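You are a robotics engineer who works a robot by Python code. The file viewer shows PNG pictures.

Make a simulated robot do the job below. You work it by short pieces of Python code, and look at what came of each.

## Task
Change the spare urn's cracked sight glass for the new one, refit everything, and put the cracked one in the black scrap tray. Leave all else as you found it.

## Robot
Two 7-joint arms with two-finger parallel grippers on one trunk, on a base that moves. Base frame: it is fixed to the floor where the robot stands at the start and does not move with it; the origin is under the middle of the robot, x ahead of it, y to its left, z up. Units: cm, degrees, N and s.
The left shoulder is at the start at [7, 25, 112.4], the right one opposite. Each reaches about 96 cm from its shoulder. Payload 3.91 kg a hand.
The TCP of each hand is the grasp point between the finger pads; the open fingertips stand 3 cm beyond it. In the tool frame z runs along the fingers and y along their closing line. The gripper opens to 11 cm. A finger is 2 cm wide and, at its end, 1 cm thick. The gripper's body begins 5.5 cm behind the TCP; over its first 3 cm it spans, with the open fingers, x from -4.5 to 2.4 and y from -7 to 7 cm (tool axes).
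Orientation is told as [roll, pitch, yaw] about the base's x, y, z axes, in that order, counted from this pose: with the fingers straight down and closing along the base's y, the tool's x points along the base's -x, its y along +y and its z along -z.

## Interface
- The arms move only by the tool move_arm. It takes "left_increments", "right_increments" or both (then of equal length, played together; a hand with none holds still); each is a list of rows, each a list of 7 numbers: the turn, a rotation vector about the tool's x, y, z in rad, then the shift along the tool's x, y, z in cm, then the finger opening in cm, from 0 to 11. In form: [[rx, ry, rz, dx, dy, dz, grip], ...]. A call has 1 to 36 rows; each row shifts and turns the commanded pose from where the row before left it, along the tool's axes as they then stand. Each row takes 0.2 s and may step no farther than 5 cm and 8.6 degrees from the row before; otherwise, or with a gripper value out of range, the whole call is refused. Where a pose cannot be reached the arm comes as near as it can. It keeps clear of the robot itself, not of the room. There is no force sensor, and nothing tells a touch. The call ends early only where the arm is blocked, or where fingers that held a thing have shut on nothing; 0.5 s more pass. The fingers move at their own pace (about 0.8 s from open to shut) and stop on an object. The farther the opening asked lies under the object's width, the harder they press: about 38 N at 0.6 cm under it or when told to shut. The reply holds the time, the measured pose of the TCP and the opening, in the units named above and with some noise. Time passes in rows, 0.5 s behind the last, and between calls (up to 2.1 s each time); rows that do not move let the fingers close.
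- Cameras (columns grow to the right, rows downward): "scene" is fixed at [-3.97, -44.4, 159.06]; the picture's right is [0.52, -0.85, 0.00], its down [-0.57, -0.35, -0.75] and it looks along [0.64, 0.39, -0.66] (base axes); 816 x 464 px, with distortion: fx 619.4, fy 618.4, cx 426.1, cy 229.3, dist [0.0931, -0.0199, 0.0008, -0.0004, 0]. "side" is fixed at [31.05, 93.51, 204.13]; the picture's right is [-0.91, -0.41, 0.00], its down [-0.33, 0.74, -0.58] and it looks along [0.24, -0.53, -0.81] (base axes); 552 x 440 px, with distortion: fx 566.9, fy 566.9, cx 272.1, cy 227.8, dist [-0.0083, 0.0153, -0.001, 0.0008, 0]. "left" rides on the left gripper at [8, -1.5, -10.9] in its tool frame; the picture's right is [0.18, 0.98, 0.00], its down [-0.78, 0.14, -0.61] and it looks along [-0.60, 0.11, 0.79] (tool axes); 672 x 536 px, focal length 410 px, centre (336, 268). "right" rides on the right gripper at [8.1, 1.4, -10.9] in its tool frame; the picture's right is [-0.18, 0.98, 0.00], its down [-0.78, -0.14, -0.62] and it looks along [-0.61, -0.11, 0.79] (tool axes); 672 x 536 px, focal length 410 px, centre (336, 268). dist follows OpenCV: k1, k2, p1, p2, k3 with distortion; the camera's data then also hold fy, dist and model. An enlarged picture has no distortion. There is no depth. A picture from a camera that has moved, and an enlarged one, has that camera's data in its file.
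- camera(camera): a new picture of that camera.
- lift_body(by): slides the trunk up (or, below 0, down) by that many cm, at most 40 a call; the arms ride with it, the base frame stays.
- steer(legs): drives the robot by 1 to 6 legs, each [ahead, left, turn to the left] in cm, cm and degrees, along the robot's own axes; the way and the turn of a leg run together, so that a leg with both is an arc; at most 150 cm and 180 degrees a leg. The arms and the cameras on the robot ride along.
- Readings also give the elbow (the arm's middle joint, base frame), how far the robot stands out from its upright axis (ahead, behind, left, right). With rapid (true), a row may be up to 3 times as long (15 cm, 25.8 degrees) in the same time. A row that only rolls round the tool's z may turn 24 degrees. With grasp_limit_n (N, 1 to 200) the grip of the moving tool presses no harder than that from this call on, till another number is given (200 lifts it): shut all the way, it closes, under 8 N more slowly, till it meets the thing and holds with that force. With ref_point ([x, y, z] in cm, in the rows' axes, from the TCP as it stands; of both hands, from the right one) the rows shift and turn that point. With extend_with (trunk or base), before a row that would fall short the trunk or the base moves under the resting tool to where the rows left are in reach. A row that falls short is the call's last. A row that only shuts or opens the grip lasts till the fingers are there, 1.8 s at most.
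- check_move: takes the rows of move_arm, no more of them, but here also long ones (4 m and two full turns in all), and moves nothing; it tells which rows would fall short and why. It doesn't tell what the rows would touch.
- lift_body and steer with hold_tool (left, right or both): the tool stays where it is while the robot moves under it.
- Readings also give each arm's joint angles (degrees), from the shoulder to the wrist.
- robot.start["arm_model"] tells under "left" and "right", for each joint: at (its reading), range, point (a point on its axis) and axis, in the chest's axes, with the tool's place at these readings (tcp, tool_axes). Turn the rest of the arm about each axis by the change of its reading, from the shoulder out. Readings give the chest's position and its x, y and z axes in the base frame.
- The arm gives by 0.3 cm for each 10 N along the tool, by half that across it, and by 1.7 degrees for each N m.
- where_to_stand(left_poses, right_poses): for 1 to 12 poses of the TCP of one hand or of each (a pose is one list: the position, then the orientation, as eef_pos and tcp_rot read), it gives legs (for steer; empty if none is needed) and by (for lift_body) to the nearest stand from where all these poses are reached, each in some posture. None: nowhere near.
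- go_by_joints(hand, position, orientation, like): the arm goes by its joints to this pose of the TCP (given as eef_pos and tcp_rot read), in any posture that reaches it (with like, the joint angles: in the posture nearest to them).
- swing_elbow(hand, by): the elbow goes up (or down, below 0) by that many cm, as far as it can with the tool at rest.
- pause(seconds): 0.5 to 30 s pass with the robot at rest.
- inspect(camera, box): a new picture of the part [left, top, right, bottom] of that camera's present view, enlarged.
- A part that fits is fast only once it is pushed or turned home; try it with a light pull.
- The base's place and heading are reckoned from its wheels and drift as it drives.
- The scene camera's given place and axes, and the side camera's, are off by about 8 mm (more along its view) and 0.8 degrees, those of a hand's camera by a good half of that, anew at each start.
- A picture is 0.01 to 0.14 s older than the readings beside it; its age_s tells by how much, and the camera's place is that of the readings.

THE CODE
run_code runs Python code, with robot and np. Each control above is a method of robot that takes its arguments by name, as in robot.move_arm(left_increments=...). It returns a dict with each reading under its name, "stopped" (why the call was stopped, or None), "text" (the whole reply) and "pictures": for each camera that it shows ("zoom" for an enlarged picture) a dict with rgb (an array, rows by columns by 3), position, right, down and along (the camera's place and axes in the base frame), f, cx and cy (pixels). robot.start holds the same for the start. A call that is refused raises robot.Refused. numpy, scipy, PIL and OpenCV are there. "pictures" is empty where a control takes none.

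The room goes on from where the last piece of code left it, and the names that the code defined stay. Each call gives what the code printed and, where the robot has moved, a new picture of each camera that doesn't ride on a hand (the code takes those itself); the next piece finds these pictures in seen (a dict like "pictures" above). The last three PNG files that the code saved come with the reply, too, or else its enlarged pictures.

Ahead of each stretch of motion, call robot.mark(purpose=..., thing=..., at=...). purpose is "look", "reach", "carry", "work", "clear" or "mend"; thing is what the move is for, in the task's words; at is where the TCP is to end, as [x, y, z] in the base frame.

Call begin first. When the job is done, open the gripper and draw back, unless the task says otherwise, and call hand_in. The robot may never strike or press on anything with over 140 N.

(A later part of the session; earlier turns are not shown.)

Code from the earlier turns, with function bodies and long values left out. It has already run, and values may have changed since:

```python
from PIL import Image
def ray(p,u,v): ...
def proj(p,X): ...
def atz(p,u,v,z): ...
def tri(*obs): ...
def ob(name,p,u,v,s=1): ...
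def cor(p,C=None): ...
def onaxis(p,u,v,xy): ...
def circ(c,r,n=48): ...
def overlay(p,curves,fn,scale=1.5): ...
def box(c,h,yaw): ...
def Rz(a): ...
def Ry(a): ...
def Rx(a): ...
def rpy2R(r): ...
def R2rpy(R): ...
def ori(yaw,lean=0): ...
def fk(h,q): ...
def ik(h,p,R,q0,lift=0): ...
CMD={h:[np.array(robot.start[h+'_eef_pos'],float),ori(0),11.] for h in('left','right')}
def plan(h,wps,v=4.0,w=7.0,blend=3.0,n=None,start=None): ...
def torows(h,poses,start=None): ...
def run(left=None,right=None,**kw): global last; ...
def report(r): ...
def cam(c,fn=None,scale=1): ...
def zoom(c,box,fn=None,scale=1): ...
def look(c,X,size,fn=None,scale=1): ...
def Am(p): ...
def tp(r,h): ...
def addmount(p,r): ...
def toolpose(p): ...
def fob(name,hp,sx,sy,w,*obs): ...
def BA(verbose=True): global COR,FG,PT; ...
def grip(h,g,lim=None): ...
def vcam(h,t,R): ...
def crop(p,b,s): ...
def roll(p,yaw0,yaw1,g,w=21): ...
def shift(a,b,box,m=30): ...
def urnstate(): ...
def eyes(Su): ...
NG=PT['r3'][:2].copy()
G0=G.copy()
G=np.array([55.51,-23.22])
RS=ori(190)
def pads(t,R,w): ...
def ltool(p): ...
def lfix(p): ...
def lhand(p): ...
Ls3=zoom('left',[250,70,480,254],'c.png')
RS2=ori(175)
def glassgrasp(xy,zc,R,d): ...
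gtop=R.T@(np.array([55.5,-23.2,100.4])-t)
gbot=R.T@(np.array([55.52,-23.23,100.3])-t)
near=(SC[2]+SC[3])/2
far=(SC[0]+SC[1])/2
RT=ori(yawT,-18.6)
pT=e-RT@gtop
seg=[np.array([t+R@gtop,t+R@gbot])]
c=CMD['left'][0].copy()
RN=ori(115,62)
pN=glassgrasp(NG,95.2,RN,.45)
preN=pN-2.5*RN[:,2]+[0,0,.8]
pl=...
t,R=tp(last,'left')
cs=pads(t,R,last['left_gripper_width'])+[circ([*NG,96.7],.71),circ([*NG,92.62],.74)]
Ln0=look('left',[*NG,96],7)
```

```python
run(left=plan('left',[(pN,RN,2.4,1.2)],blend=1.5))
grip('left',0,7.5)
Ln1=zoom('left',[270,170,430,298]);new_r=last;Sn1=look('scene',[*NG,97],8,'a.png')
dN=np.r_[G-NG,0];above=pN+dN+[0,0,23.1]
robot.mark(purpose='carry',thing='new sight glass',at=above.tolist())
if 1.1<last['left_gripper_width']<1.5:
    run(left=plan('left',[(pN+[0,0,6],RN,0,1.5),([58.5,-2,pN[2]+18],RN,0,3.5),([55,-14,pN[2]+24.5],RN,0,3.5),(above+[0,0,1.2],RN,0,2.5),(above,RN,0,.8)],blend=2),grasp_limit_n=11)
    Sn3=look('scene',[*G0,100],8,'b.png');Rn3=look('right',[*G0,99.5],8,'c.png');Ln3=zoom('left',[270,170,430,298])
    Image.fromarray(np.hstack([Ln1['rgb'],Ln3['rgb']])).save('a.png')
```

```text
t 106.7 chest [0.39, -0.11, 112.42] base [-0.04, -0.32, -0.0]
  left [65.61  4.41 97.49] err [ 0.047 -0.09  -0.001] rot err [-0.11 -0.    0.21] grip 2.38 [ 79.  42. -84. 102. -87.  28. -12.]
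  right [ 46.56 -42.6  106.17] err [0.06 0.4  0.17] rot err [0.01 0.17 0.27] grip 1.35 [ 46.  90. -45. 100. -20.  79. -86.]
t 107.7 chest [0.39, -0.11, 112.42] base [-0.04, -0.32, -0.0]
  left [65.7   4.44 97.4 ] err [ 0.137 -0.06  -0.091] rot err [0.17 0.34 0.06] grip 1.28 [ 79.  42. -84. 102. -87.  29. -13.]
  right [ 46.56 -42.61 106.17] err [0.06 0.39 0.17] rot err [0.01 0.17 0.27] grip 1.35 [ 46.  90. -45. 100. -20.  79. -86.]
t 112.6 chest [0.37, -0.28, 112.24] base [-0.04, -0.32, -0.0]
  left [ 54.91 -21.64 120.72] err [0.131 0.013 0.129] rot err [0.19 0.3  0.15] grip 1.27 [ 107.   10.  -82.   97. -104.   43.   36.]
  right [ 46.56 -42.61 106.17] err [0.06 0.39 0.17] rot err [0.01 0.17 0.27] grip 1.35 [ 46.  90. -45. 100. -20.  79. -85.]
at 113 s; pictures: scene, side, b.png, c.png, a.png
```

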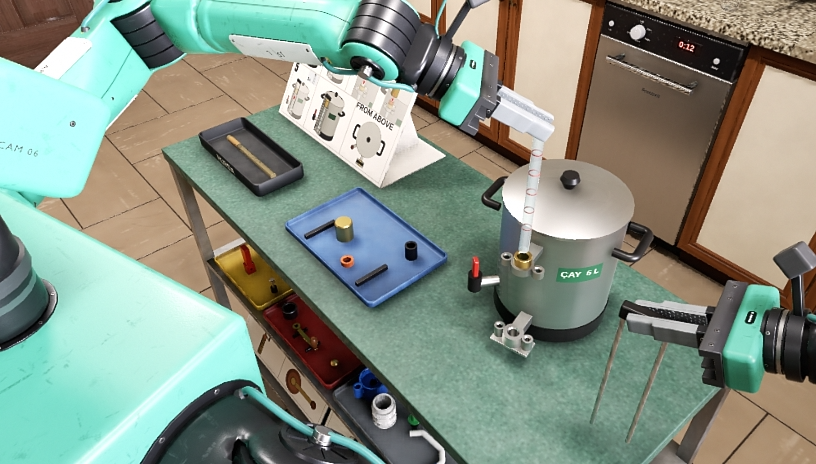

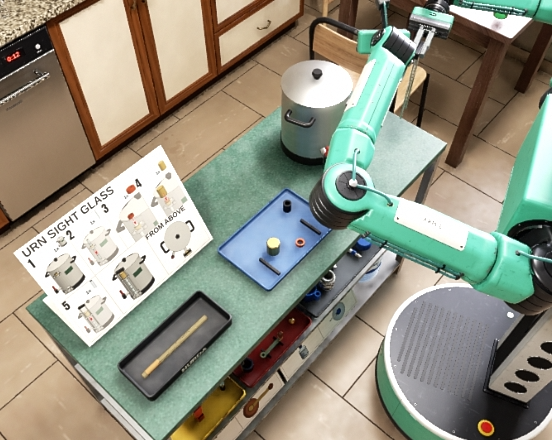

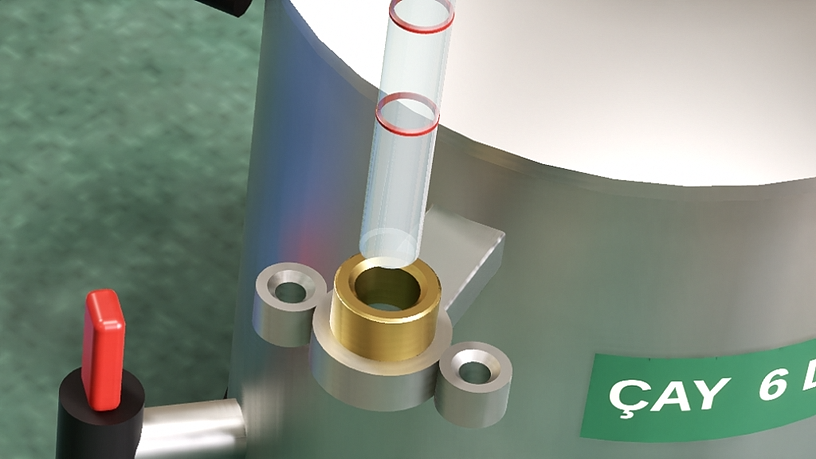

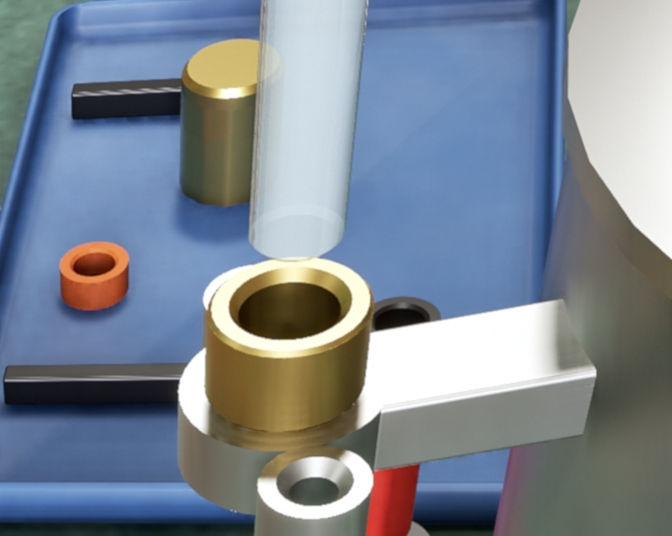

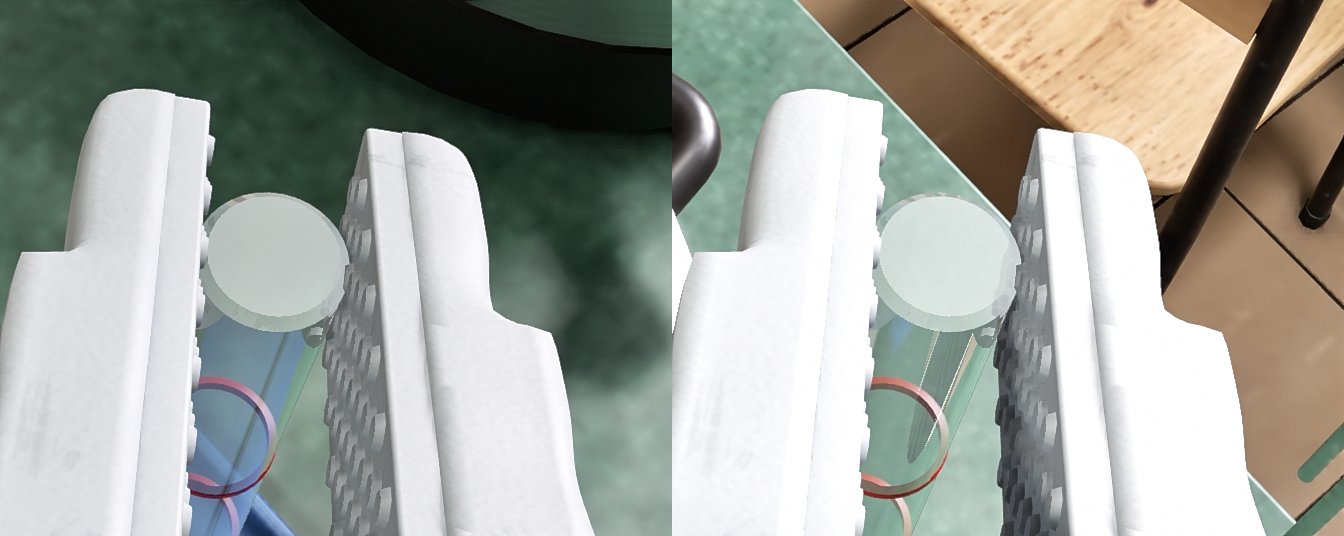

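```python
def anchor(p,uv,X):
    q=cor(p);d=np.array(uv)-proj(q,X)[0];q['cx']=q['cx']+d[0];q['cy']=q['cy']+d[1];return q
qS=anchor(Sn3,(388,286),[*G,98.42]);qR=anchor(Rn3,(290,302),[*G,98.42])
print('tip',tri((qS,390,248),(qR,297,231)),G)
t,R=tp(new_r,'left');ntop=R.T@(np.array([*NG,96.76])-t);t,R=tp(last,'left');print('top',t+R@ntop)
print('old tip',tri((qS,397,219),(qR,299,169)))
Sn4=look('scene',[*G,109],18);overlay(Sn4,[circ([*G,z+23.3],.75) for z in(80.57,83.57,86.6,89.6,92.62)],'a.png')
```

```text
tip (array([ 55.576, -23.124,  99.523]), array([0.021, 0.021])) [ 55.51 -23.22]
top [ 55.507 -23.146 120.08 ]
old tip (array([ 55.513, -23.223, 100.544]), array([0.024, 0.024]))
at 113 s; pictures: a.png
```

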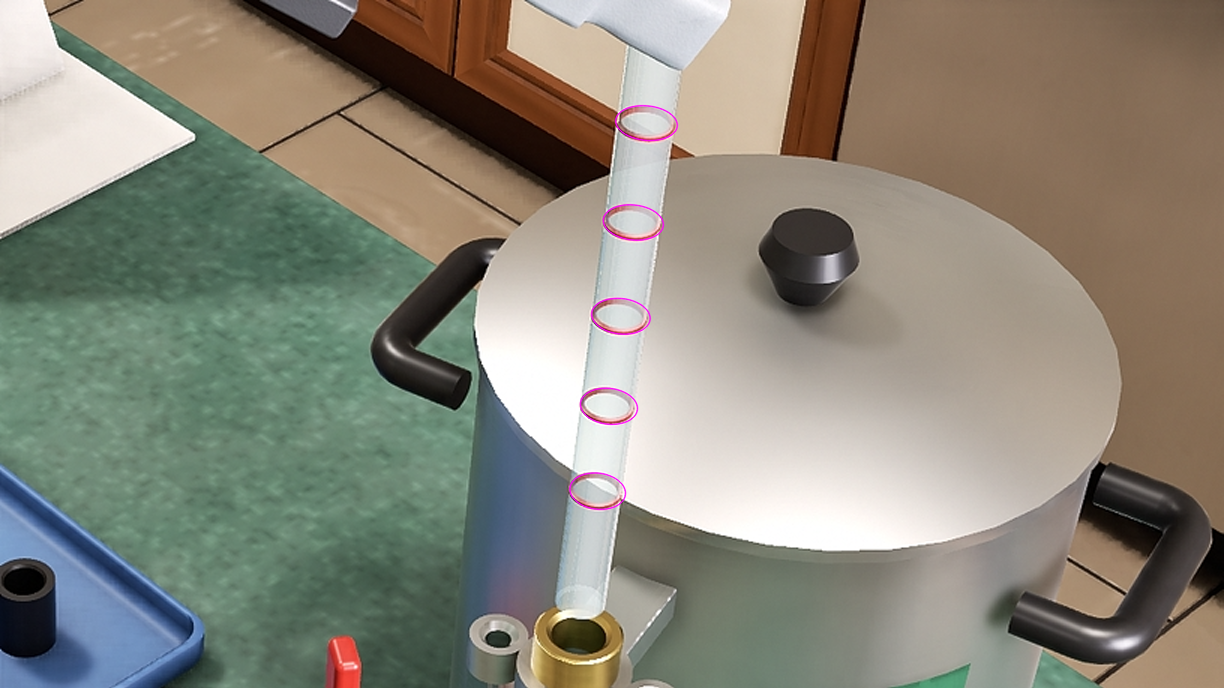

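```python
a1=above+[-.05,-.08,0]
robot.mark(purpose='work',thing='new sight glass',at=(a1-[0,0,19.6]).tolist())
run(left=plan('left',[(a1-[0,0,.4],RN,0,.5),(a1-[0,0,2.2],RN,0,.6)],blend=1))
Ln4=zoom('left',[270,170,430,298]);sl=shift(Ln3,Ln4,[205,185,350,340]);print(sl)
Sn5=look('scene',[*G0,100],8,'a.png')
if np.abs(sl[0]).max()<3 and abs(last['left_eef_pos'][2]-CMD['left'][0][2])<.35:
    run(left=plan('left',[(a1-[0,0,16.8],RN,0,1.6)],blend=2))
    Sn6=zoom('scene',[450,285,586,362],'b.png');Rn6=look('right',[*G,82],8,'c.png');Ln5=zoom('left',[270,170,430,298]);print(shift(Ln3,Ln5,[205,185,350,340]))
```

```text
t 113.9 chest [0.37, -0.29, 112.24] base [-0.04, -0.32, -0.0]
  left [ 55.01 -21.81 118.33] err [ 0.281 -0.077 -0.061] rot err [0.19 0.3  0.05] grip 1.27 [ 105.   11.  -84.   99. -108.   42.   38.]
  right [ 46.56 -42.62 106.16] err [0.06 0.38 0.16] rot err [0.01 0.17 0.27] grip 1.35 [ 46.  90. -45. 100. -20.  79. -85.]
(array([ 0.052, -0.01 ]), 0.84)
t 116.8 chest [0.38, -0.37, 112.25] base [-0.04, -0.32, -0.0]
  left [ 54.86 -21.82 103.97] err [ 0.131 -0.087  0.179] rot err [0.19 0.3  0.05] grip 1.27 [  92.   11.  -91.  103. -130.   38.   48.]
  right [ 46.62 -42.69 106.01] err [0.12 0.31 0.01] rot err [0.   0.1  0.08] grip 1.35 [ 46.  90. -45. 100. -20.  79. -85.]
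(array([0.208, 0.287]), 0.68)
at 117 s; pictures: scene, side, a.png, b.png, c.png
```

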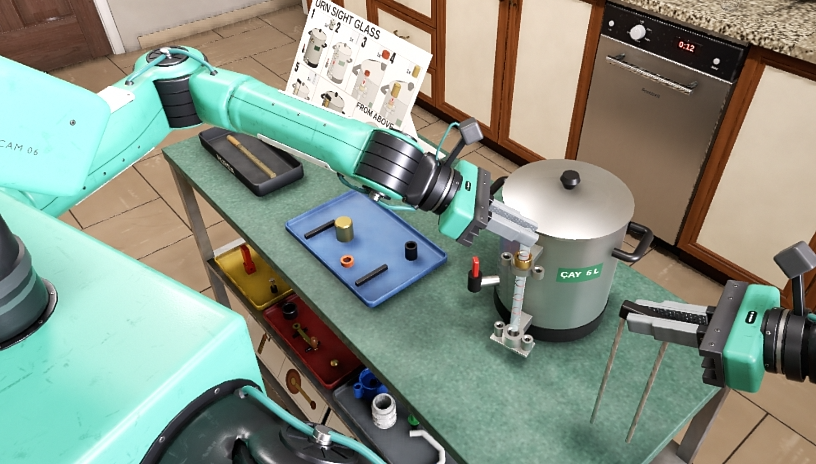

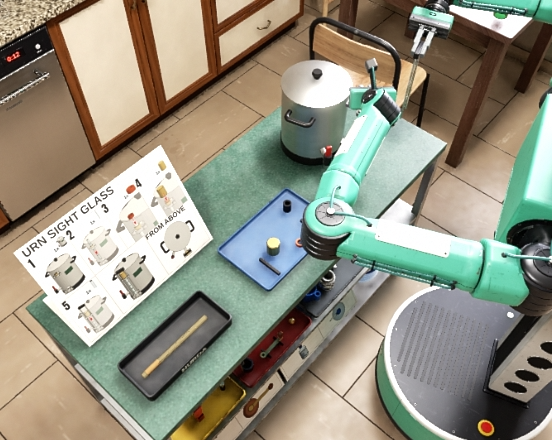

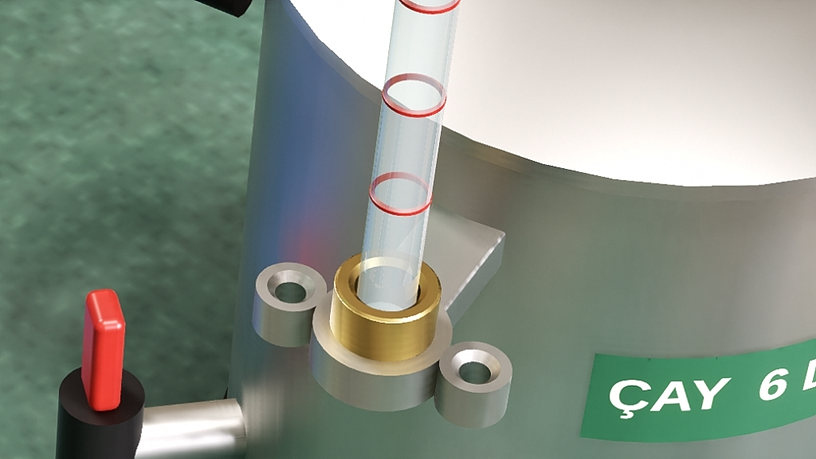

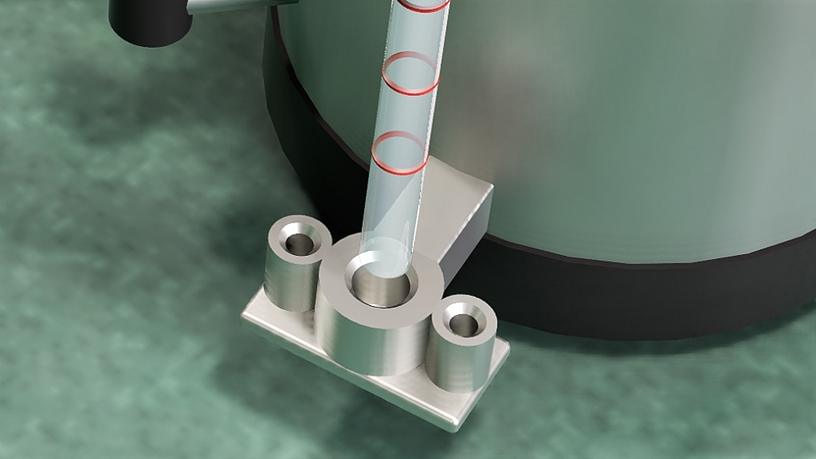

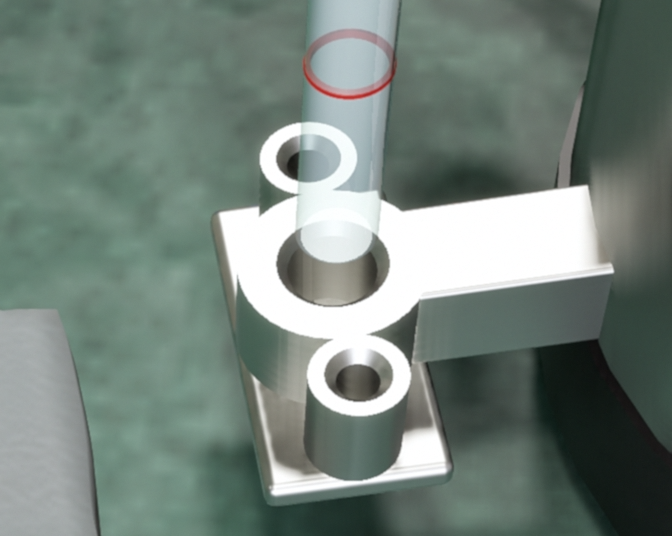

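```python
seat=a1.copy();seat[2]=100.75;seat[:2]+=[-.03,.04]
run(left=plan('left',[(seat,RN,0,.55)],blend=1.5))
Ln6=zoom('left',[270,170,430,298],'c.png');print(shift(Ln3,Ln6,[205,185,350,340]))
Sn7=zoom('scene',[450,285,586,362],'b.png');Sn8=look('scene',[*G0,100],8,'a.png');urnstate()
```

```text
t 118.5 chest [0.32, -0.21, 112.31] base [-0.04, -0.32, -0.0]
  left [ 54.67 -21.76 100.99] err [-0.029 -0.067  0.24 ] rot err [-0.24  0.04 -0.07] grip 1.27 [  88.   11.  -91.  103. -134.   37.   49.]
  right [ 46.43 -42.72 105.99] err [-0.07  0.28 -0.01] rot err [-0.1   0.07 -0.01] grip 1.35 [ 46.  90. -45. 100. -20.  79. -85.]
(array([2.058, 5.955]), 0.63)
lower (array([-16.258,  10.582]), 0.86) base (array([-9.8  , 12.856]), 0.99) upper (array([-17.448,   7.071]), 0.6) (array([-16.338,  10.043]), 0.77)
at 119 s; pictures: scene, side, c.png, b.png, a.png
```

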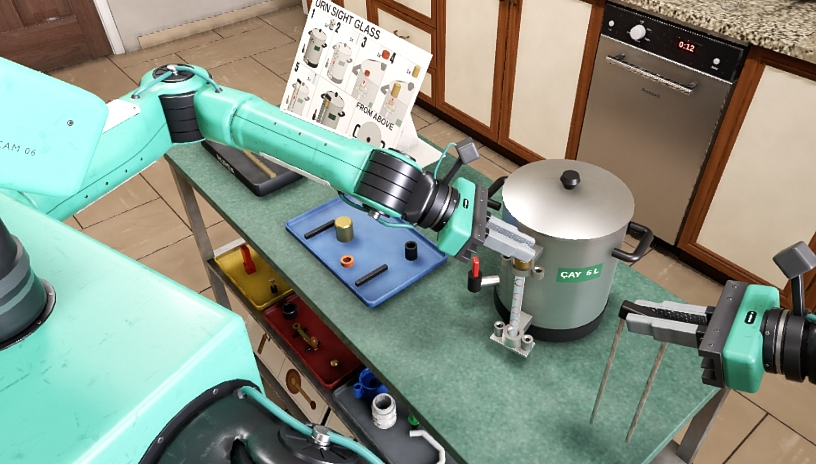

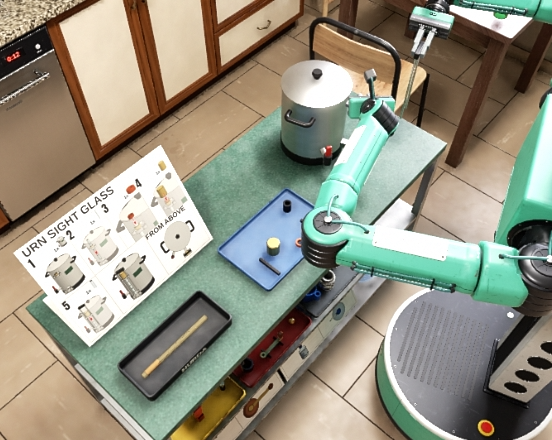

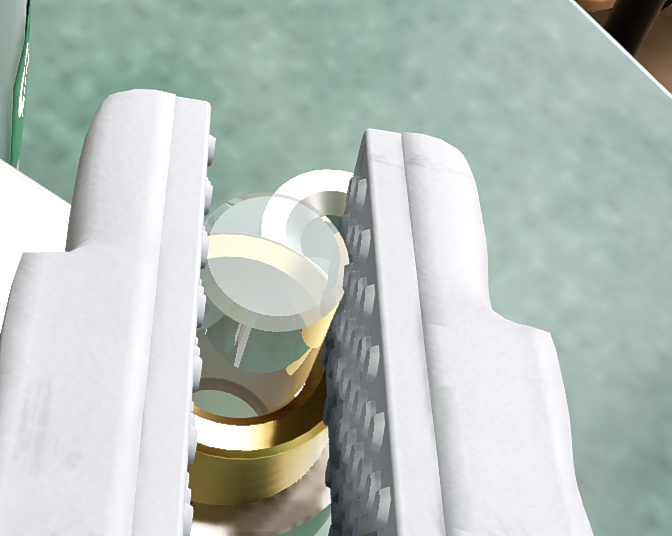

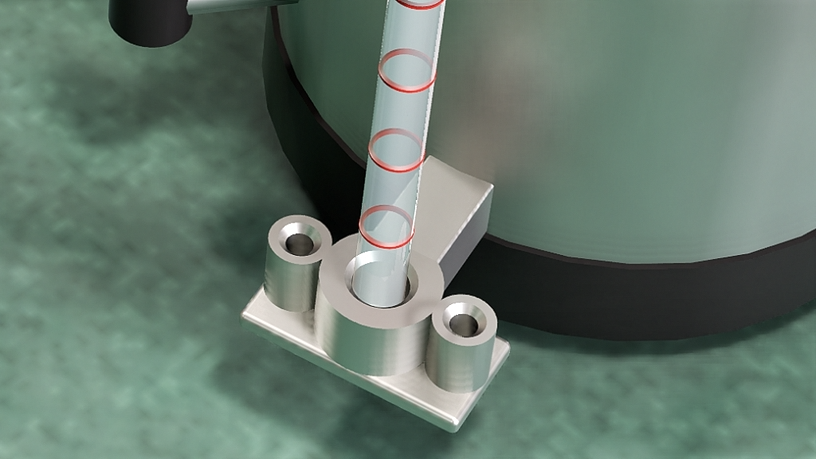

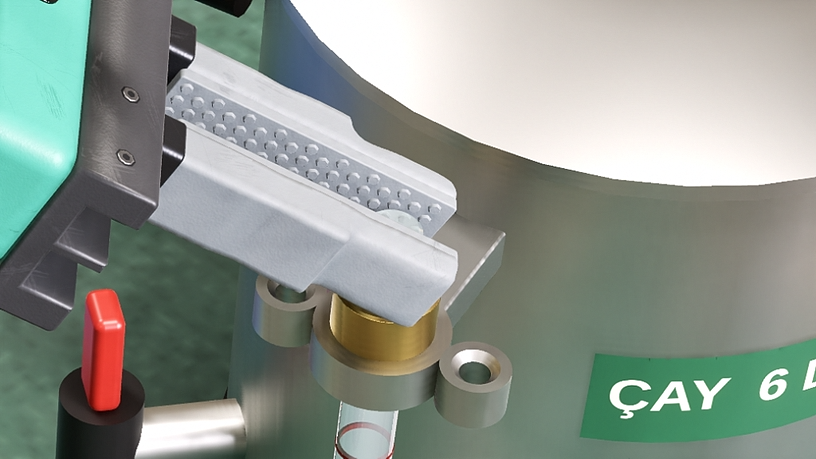

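```python
c=CMD['left'][0].copy()
robot.mark(purpose='clear',thing='new sight glass',at=(c-3*RN[:,2]+[0,0,2]).tolist())
run(left=[[c,RN,3.0]])
sp=np.array([58.45,12.25,79.65])
robot.mark(purpose='reach',thing='seal ring of the sight glass',at=sp.tolist())
run(left=plan('left',[(c-3*RN[:,2]+[0,0,2],RN,3.2,2),([54.5,-3,99],ori(145,30),3.6),(sp+[0,0,7],RS2,4),(sp+[0,0,2.6],RS2,4,1.8)],blend=2))
Lp0=zoom('left',[250,70,480,254],'a.png');Sg2=look('scene',[*G0,99],8,'b.png');Rg2=look('right',[*G0,99.5],8,'c.png')
```

```text
t 119.3 chest [0.35, -0.31, 112.39] base [-0.04, -0.32, -0.0]
  left [ 54.76 -21.79 100.67] err [ 0.061 -0.097 -0.08 ] rot err [-0.24  0.04 -0.07] grip 2.97 [  87.   11.  -91.  103. -135.   37.   49.]
  right [ 46.48 -42.75 105.97] err [-0.02  0.25 -0.03] rot err [ 0.    0.1  -0.02] grip 1.35 [ 46.  90. -45. 100. -20.  79. -85.]
t 124.1 chest [0.47, -0.17, 112.4] base [-0.04, -0.32, -0.0]
  left [58.5  12.18 82.42] err [ 0.05 -0.07  0.17] rot err [ 0.01  0.1  -0.1 ] grip 3.89 [  88.   32. -103.   98.  -94.   76.   61.]
  right [ 46.46 -42.73 106.06] err [-0.04  0.27  0.06] rot err [0.1  0.13 0.18] grip 1.35 [ 46.  90. -45. 100. -20.  79. -86.]
at 124 s; pictures: scene, side, a.png, b.png, c.png
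```

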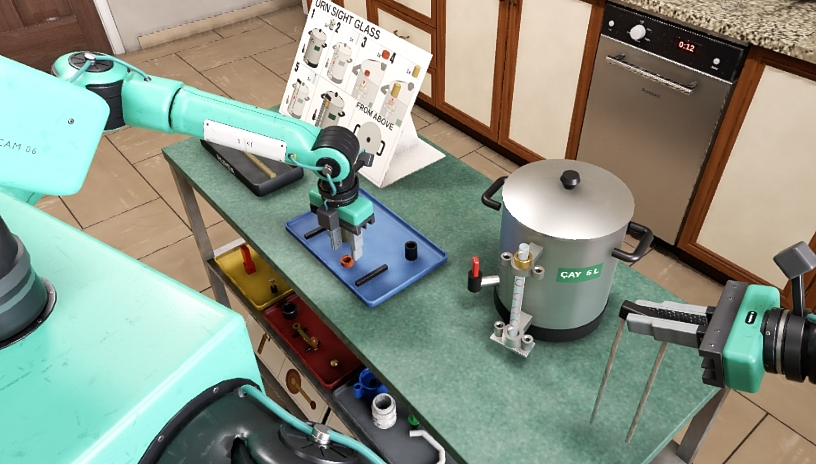

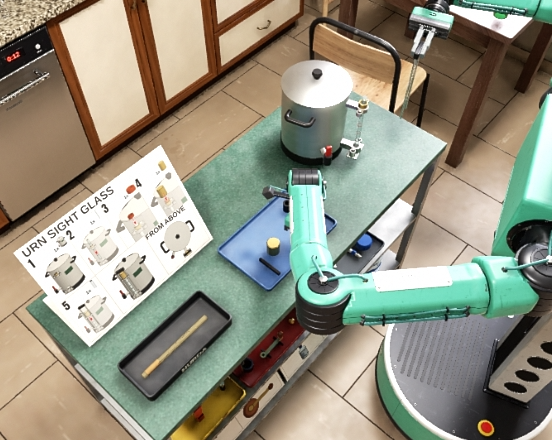

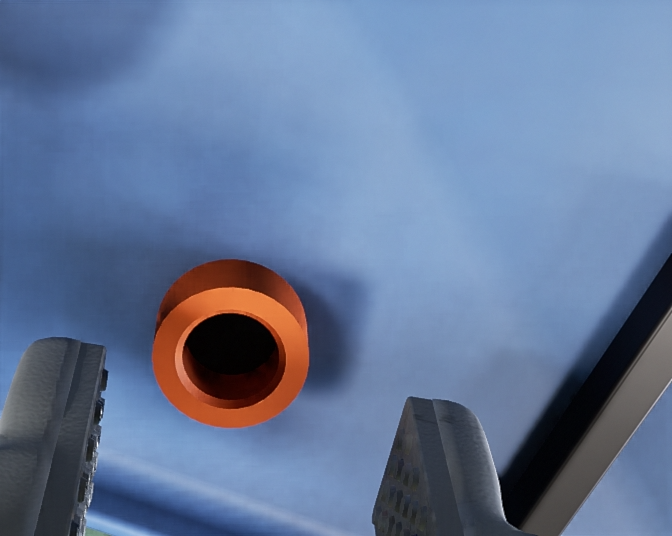

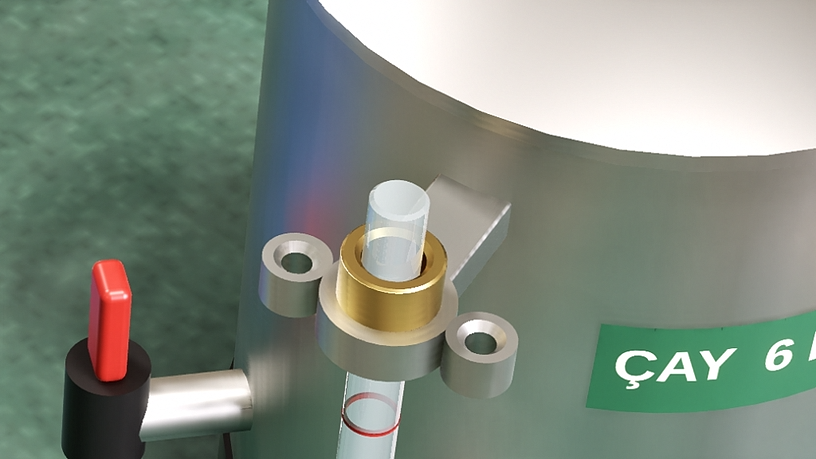

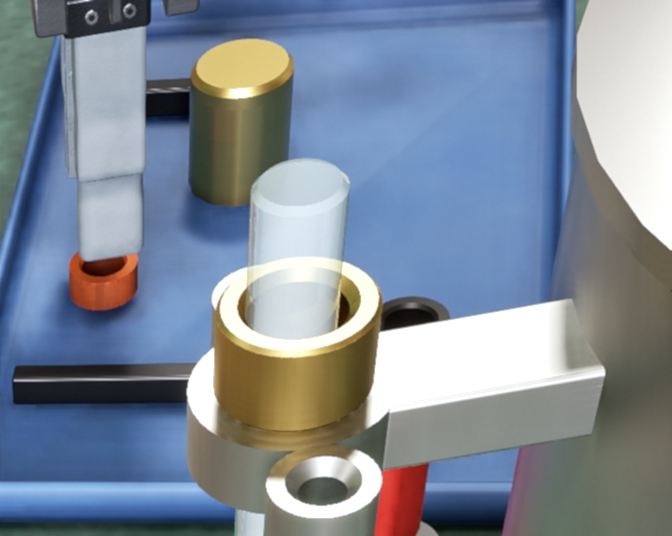

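```python
a=atz(cor(lhand(Lp0)),231,356,4.82);b=atz(cor(lhand(Ls3)),247,449,2.37);print(a,b)
qS=anchor(Sg2,(393,257),[*G,98.42]);qR=anchor(Rg2,(299,301),[*G,98.42]);GT=tri((qS,400,199),(qR,301,184));print('glass top',GT)
d=RS2@np.r_[(a-b)[:2],0];print(d)
sp2=sp+d
run(left=plan('left',[(sp2,RS2,3.3,1.0)],blend=1.5))
grip('left',0,10);pick_r=last
Lp1=zoom('left',[250,70,480,254]);print(shift(Ls3,Lp1,[170,370,325,530]))
hov=np.array([GT[0][0],GT[0][1]+.08,last['left_eef_pos'][2]-76.39+101.1])
robot.mark(purpose='carry',thing='seal ring of the sight glass',at=hov.tolist())
if 2.1<last['left_gripper_width']<2.45:
    run(left=plan('left',[(sp2+[0,0,5],RS2,0,2.5),([56,-4,102],ori(180),0),([55.4,-16,107],ori(185),0),(hov+[0,0,1.6],RS,0,2.5),(hov,RS,0,.8)],blend=2))
    Sp2=look('scene',[*G0,99],8,'b.png');Rp2=look('right',[*G0,99.5],8,'c.png');Lp2=zoom('left',[250,70,480,254],'a.png')
```

```text
[ 0.126 -0.264  4.82 ] [ 0.092 -0.005  2.37 ]
glass top (array([ 55.43 , -23.234, 100.333]), array([0.024, 0.024]))
[0.057 0.256 0.   ]
t 125.4 chest [0.47, -0.16, 112.4] base [-0.04, -0.32, -0.0]
  left [58.65 12.42 79.7 ] err [ 0.143 -0.086  0.05 ] rot err [ 0.04  0.4  -0.1 ] grip 3.28 [  86.   31. -104.   96.  -95.   74.   61.]
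  right [ 46.46 -42.73 106.07] err [-0.04  0.27  0.07] rot err [0.1  0.13 0.18] grip 1.35 [ 46.  90. -45. 100. -20.  79. -86.]
t 126.6 chest [0.47, -0.16, 112.4] base [-0.04, -0.32, -0.0]
  left [58.61 12.42 79.69] err [ 0.103 -0.086  0.04 ] rot err [ 0.1  -0.01 -0.1 ] grip 2.31 [  86.   31. -104.   96.  -96.   74.   61.]
  right [ 46.46 -42.73 106.06] err [-0.04  0.27  0.06] rot err [0.1  0.13 0.18] grip 1.35 [ 46.  90. -45. 100. -20.  79. -86.]
(array([ -5.1 , -11.66]), 0.38)
t 130.9 chest [0.41, -0.34, 112.44] base [-0.04, -0.32, -0.0]
  left [ 55.51 -23.25 104.38] err [ 0.08  -0.096 -0.02 ] rot err [ 0.08  0.12 -0.  ] grip 2.31 [104. -16. -92.  59. -75.  92.  85.]
  right [ 46.45 -42.73 106.07] err [-0.05  0.27  0.07] rot err [0.1  0.13 0.18] grip 1.35 [ 46.  90. -45. 101. -20.  79. -85.]
at 131 s; pictures: scene, side, b.png, c.png, a.png
```

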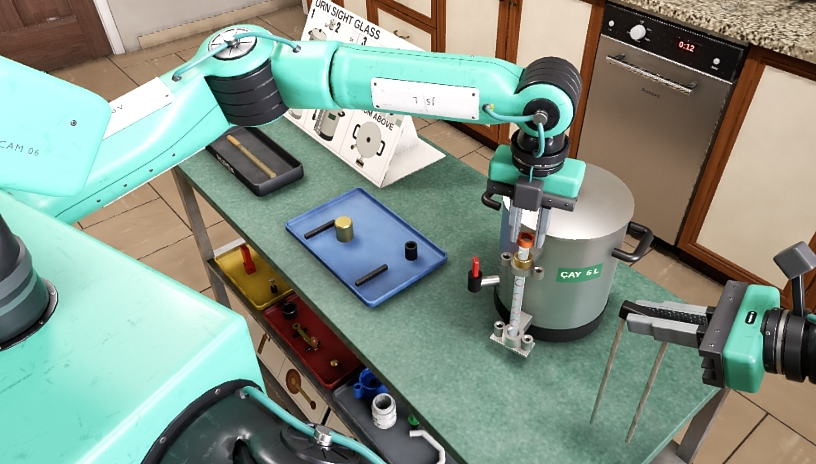

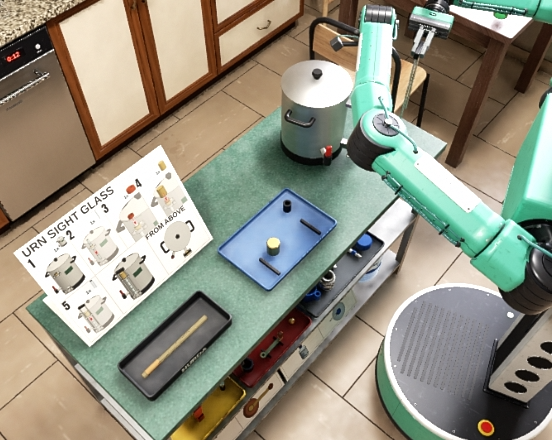

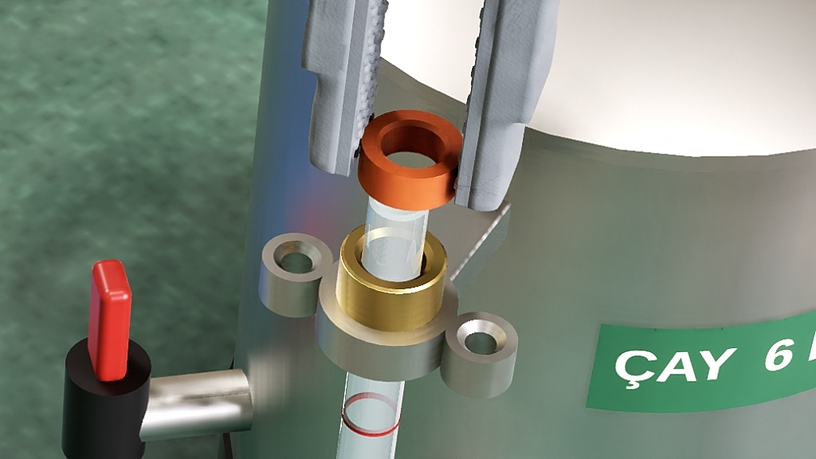

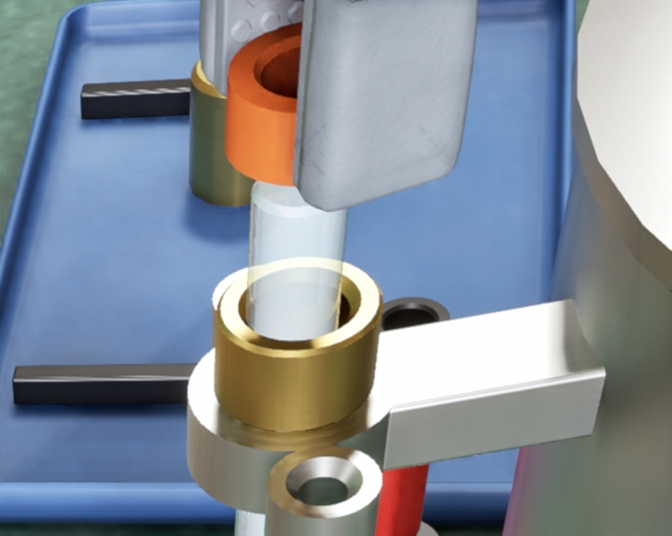

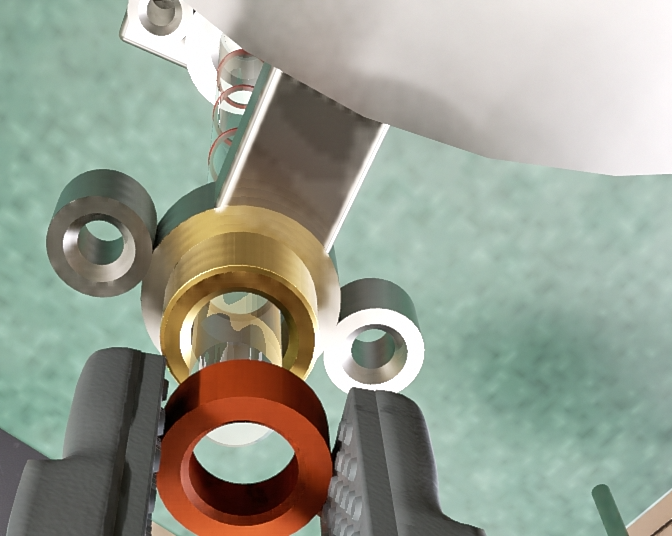

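```python
t,R=tp(last,'left')
a=atz(cor(lhand(Lp2)),245,471,2.09);b=atz(cor(lhand(Lp2)),239,336,5.96);print('seal - collar, left cam',R@(a-b))
qS=anchor(Sp2,(393,257),[*G,98.42]);print('scene',atz(qS,412,143,102.28)[:2]-G)
qR=anchor(Rp2,(299,301),[*G,98.42]);print(tri((qS,412,143),(qR,316,66)),G,GT[0])
a=atz(cor(lhand(Ls3)),247,449,2.37);b=atz(cor(lhand(Ls3)),255,329,6.35);print('ref left',R@(a-b),'ref scene',atz(qS,404,126,102.4)[:2]-G)
```

```text
seal - collar, left cam [ 0.053 -0.115  3.87 ]
scene [-0.193 -0.162]
(array([ 55.514, -23.312, 102.051]), array([0.032, 0.032])) [ 55.51 -23.22] [ 55.43  -23.234 100.333]
ref left [0.196 0.179 3.98 ] ref scene [0.114 0.193]
at 131 s; pictures: none, as the robot has not moved
```

```python
h1=hov+[-.05,.11,0];dn=h1+[0.03,0,-2.8]
robot.mark(purpose='work',thing='seal ring of the sight glass',at=dn.tolist())
run(left=plan('left',[(h1-[0,0,.25],RS,0,.3),(dn,RS,0,.45)],blend=1))
Sp3=look('scene',[*G0,99],8,'b.png');Rp3=look('right',[*G0,99.5],8,'c.png');Lp3=zoom('left',[250,70,480,254],'a.png')
```

```text
t 132.8 chest [0.38, -0.29, 112.45] base [-0.04, -0.32, -0.0]
  left [ 55.65 -23.1  101.62] err [ 0.24  -0.056  0.02 ] rot err [ 0.18  0.13 -0.  ] grip 2.31 [102. -15. -93.  60. -77.  90.  86.]
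  right [ 46.44 -42.69 106.09] err [-0.06  0.31  0.09] rot err [-0.1   0.11  0.08] grip 1.35 [ 46.  90. -45. 101. -20.  79. -85.]
at 133 s; pictures: scene, side, b.png, c.png, a.png
```

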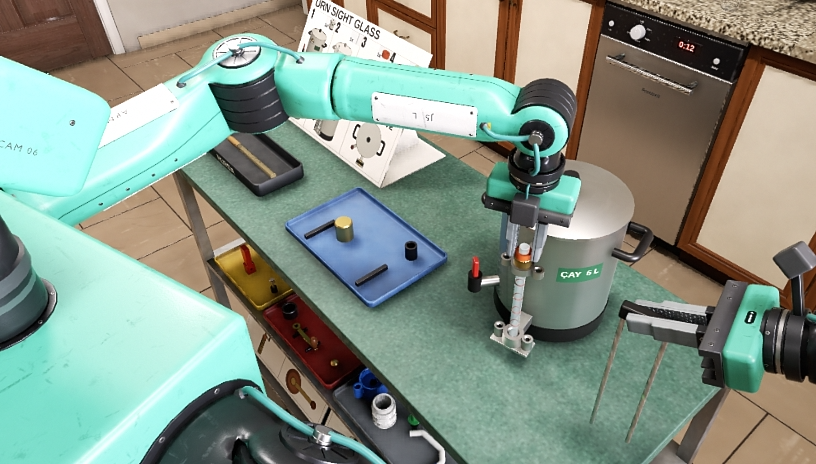

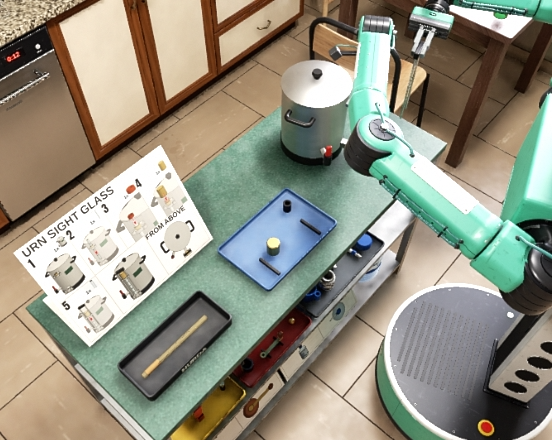

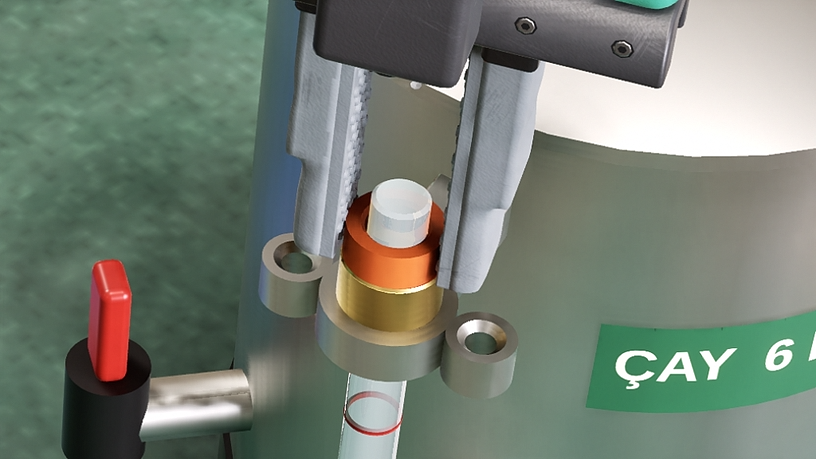

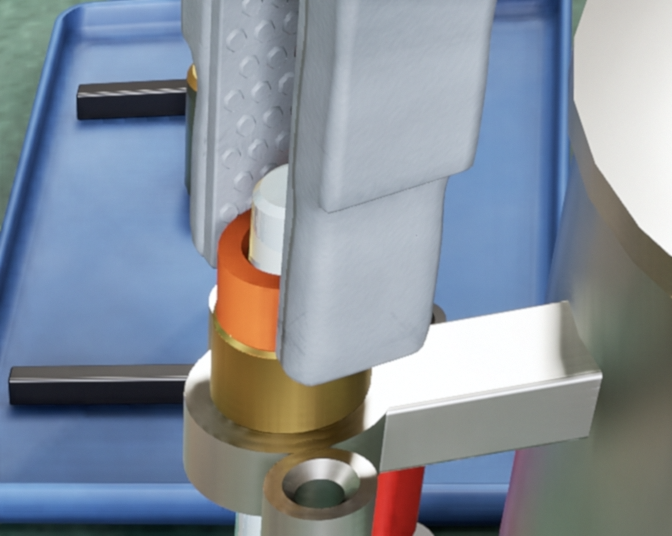

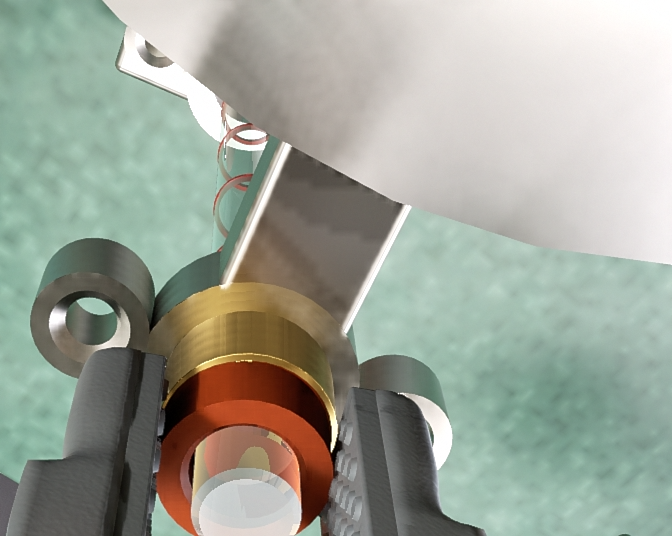

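```python
c=CMD['left'][0].copy()
robot.mark(purpose='clear',thing='seal ring of the sight glass',at=(c+[0,0,5]).tolist())
run(left=[[c,RS,3.8]])
cp=np.array([64.2,17.2,80.7]);RP=ori(205)
robot.mark(purpose='reach',thing='brass cap of the sight glass',at=cp.tolist())
run(left=plan('left',[(c+[0,0,5],RS,4,2),([56,-6,103],ori(195),5),([62,14,93],ori(203),5.4),(cp+[0,0,7],RP,5.4),(cp+[0,0,3.6],RP,5.4,1.8)],blend=2))
Lq0=zoom('left',[250,90,480,274],'a.png');Sq0=look('scene',[*G0,99],8,'b.png');Rq0=look('right',[*G0,99.5],8,'c.png')
```

```text
t 133.5 chest [0.4, -0.32, 112.44] base [-0.04, -0.32, -0.0]
  left [ 55.51 -23.18 101.52] err [ 0.1   -0.136 -0.08 ] rot err [ 0.16  0.23 -0.  ] grip 3.79 [102. -15. -93.  61. -77.  90.  86.]
  right [ 46.44 -42.71 106.08] err [-0.06  0.29  0.08] rot err [0.   0.14 0.28] grip 1.35 [ 46.  90. -45. 101. -20.  79. -85.]
t 137.7 chest [0.31, -0.1, 112.25] base [-0.04, -0.32, -0.0]
  left [64.3  16.99 84.37] err [ 0.1  -0.21  0.07] rot err [ 0.1   0.27 -0.1 ] grip 5.22 [  90.   33. -103.   88.  -89.   77.   79.]
  right [ 46.46 -42.72 106.07] err [-0.04  0.28  0.07] rot err [0.   0.14 0.28] grip 1.35 [ 46.  90. -45. 100. -20.  79. -86.]
at 138 s; pictures: scene, side, a.png, b.png, c.png
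```

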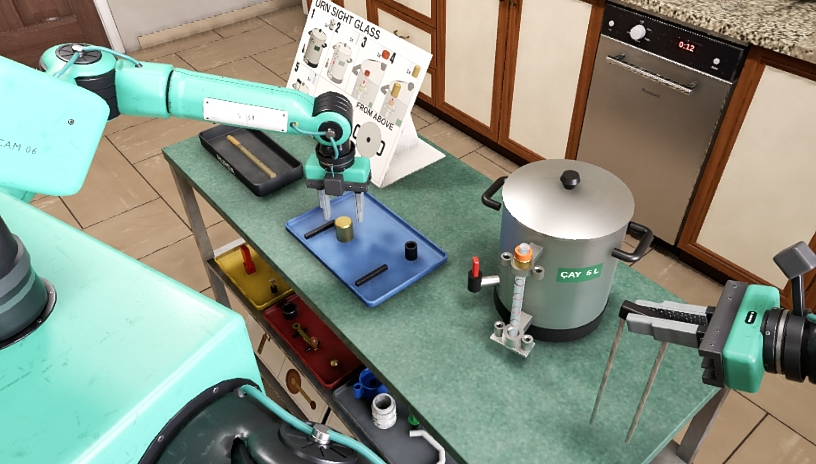

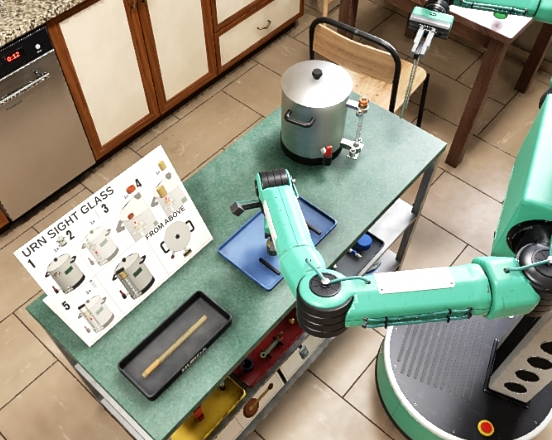

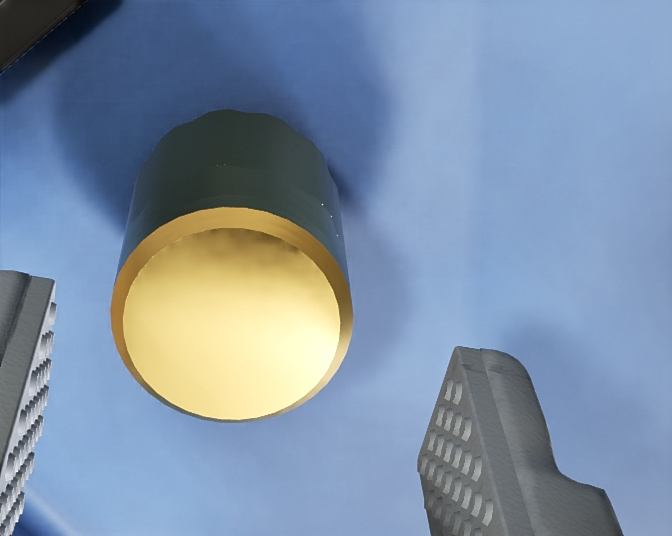

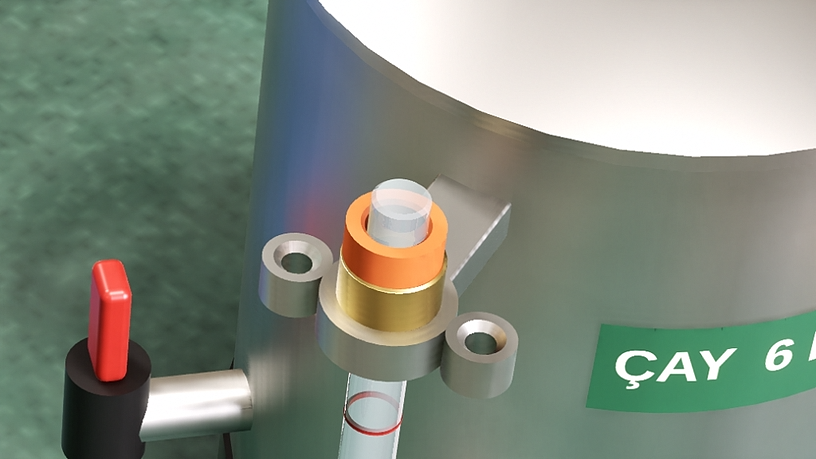

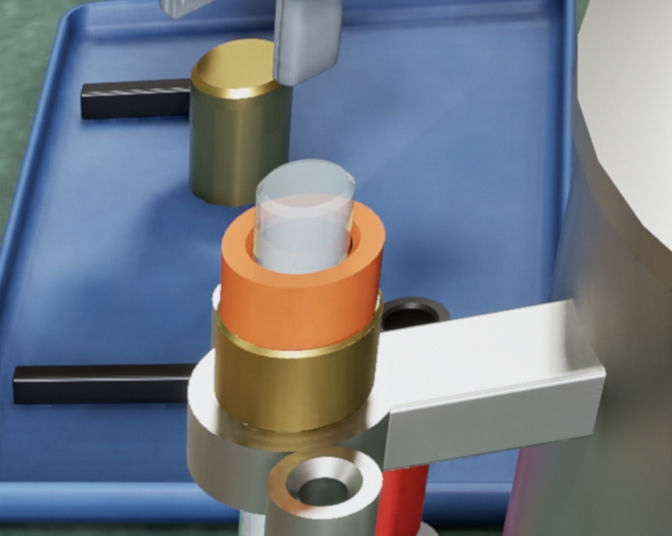

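```python
def fitcirc(q,pts,z):
    P=np.array([atz(q,u,v,z)[:2] for u,v in pts]);A=np.c_[2*P,np.ones(len(P))];s=np.linalg.lstsq(A,(P**2).sum(1),rcond=None)[0]
    return s[:2],np.sqrt(s[2]+s[:2]@s[:2])
a,r_=fitcirc(cor(lhand(Lq0)),[(123,322),(340,322),(231,228),(231,418)],3.93);print(a,r_)
d=RP@np.r_[a-[.06,0],0];print(d)
cp2=cp+d
run(left=plan('left',[(cp2,RP,4.5,1.3)],blend=1.5))
grip('left',0,25);cpick_r=last
Lq1=zoom('left',[250,70,480,254])
hc=np.array([G[0]-.1,G[1]+.1,last['left_eef_pos'][2]-76.39+101.1])
robot.mark(purpose='carry',thing='brass cap of the sight glass',at=hc.tolist())
if 3.2<last['left_gripper_width']<3.6:
    run(left=plan('left',[(cp2+[0,0,5],RP,0,2.5),([59,8,94],ori(222),0),([55.8,-6,105],ori(243),0),([55.4,-16,107.5],ori(256),0),(hc+[0,0,1.6],ori(265),0,2.5),(hc,ori(265),0,.8)],blend=2))
    Sq2=look('scene',[*G0,99],8,'b.png');Rq2=look('right',[*G0,99.5],8,'c.png');Lq2=zoom('left',[250,120,480,304],'a.png')
```

```text
[ 0.115 -0.24 ] 1.5324211559795633
[-0.052  0.241  0.   ]
t 139.0 chest [0.32, -0.11, 112.25] base [-0.04, -0.32, -0.0]
  left [64.13 17.35 80.78] err [-0.018 -0.091  0.08 ] rot err [-0.18  0.14  0.1 ] grip 4.62 [  87.   33. -104.   87.  -92.   74.   79.]
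  right [ 46.46 -42.73 106.06] err [-0.04  0.27  0.06] rot err [0.   0.14 0.28] grip 1.35 [ 46.  90. -45. 100. -20.  79. -86.]
t 140.0 chest [0.29, -0.11, 112.25] base [-0.04, -0.32, -0.0]
  left [64.2  17.32 80.84] err [ 0.052 -0.121  0.14 ] rot err [ 0.22 -0.01  0.2 ] grip 3.41 [  87.   33. -104.   87.  -92.   74.   80.]
  right [ 46.44 -42.73 106.07] err [-0.06  0.27  0.07] rot err [ 0.    0.1  -0.02] grip 1.35 [ 46.  90. -45. 100. -20.  79. -86.]
t 144.5 chest [0.39, -0.35, 112.24] base [-0.04, -0.32, -0.0]
  left [ 55.4  -23.49 105.57] err [-0.01 -0.37  0.02] rot err [ 0.   0.  -0.1] grip 3.44 [107. -16. -94.  59. -72.  91. 159.]
  right [ 46.46 -42.73 106.06] err [-0.04  0.27  0.06] rot err [-0.1   0.14  0.28] grip 1.35 [ 46.  90. -45. 101. -20.  79. -85.]
at 144 s; pictures: scene, side, b.png, c.png, a.png
```

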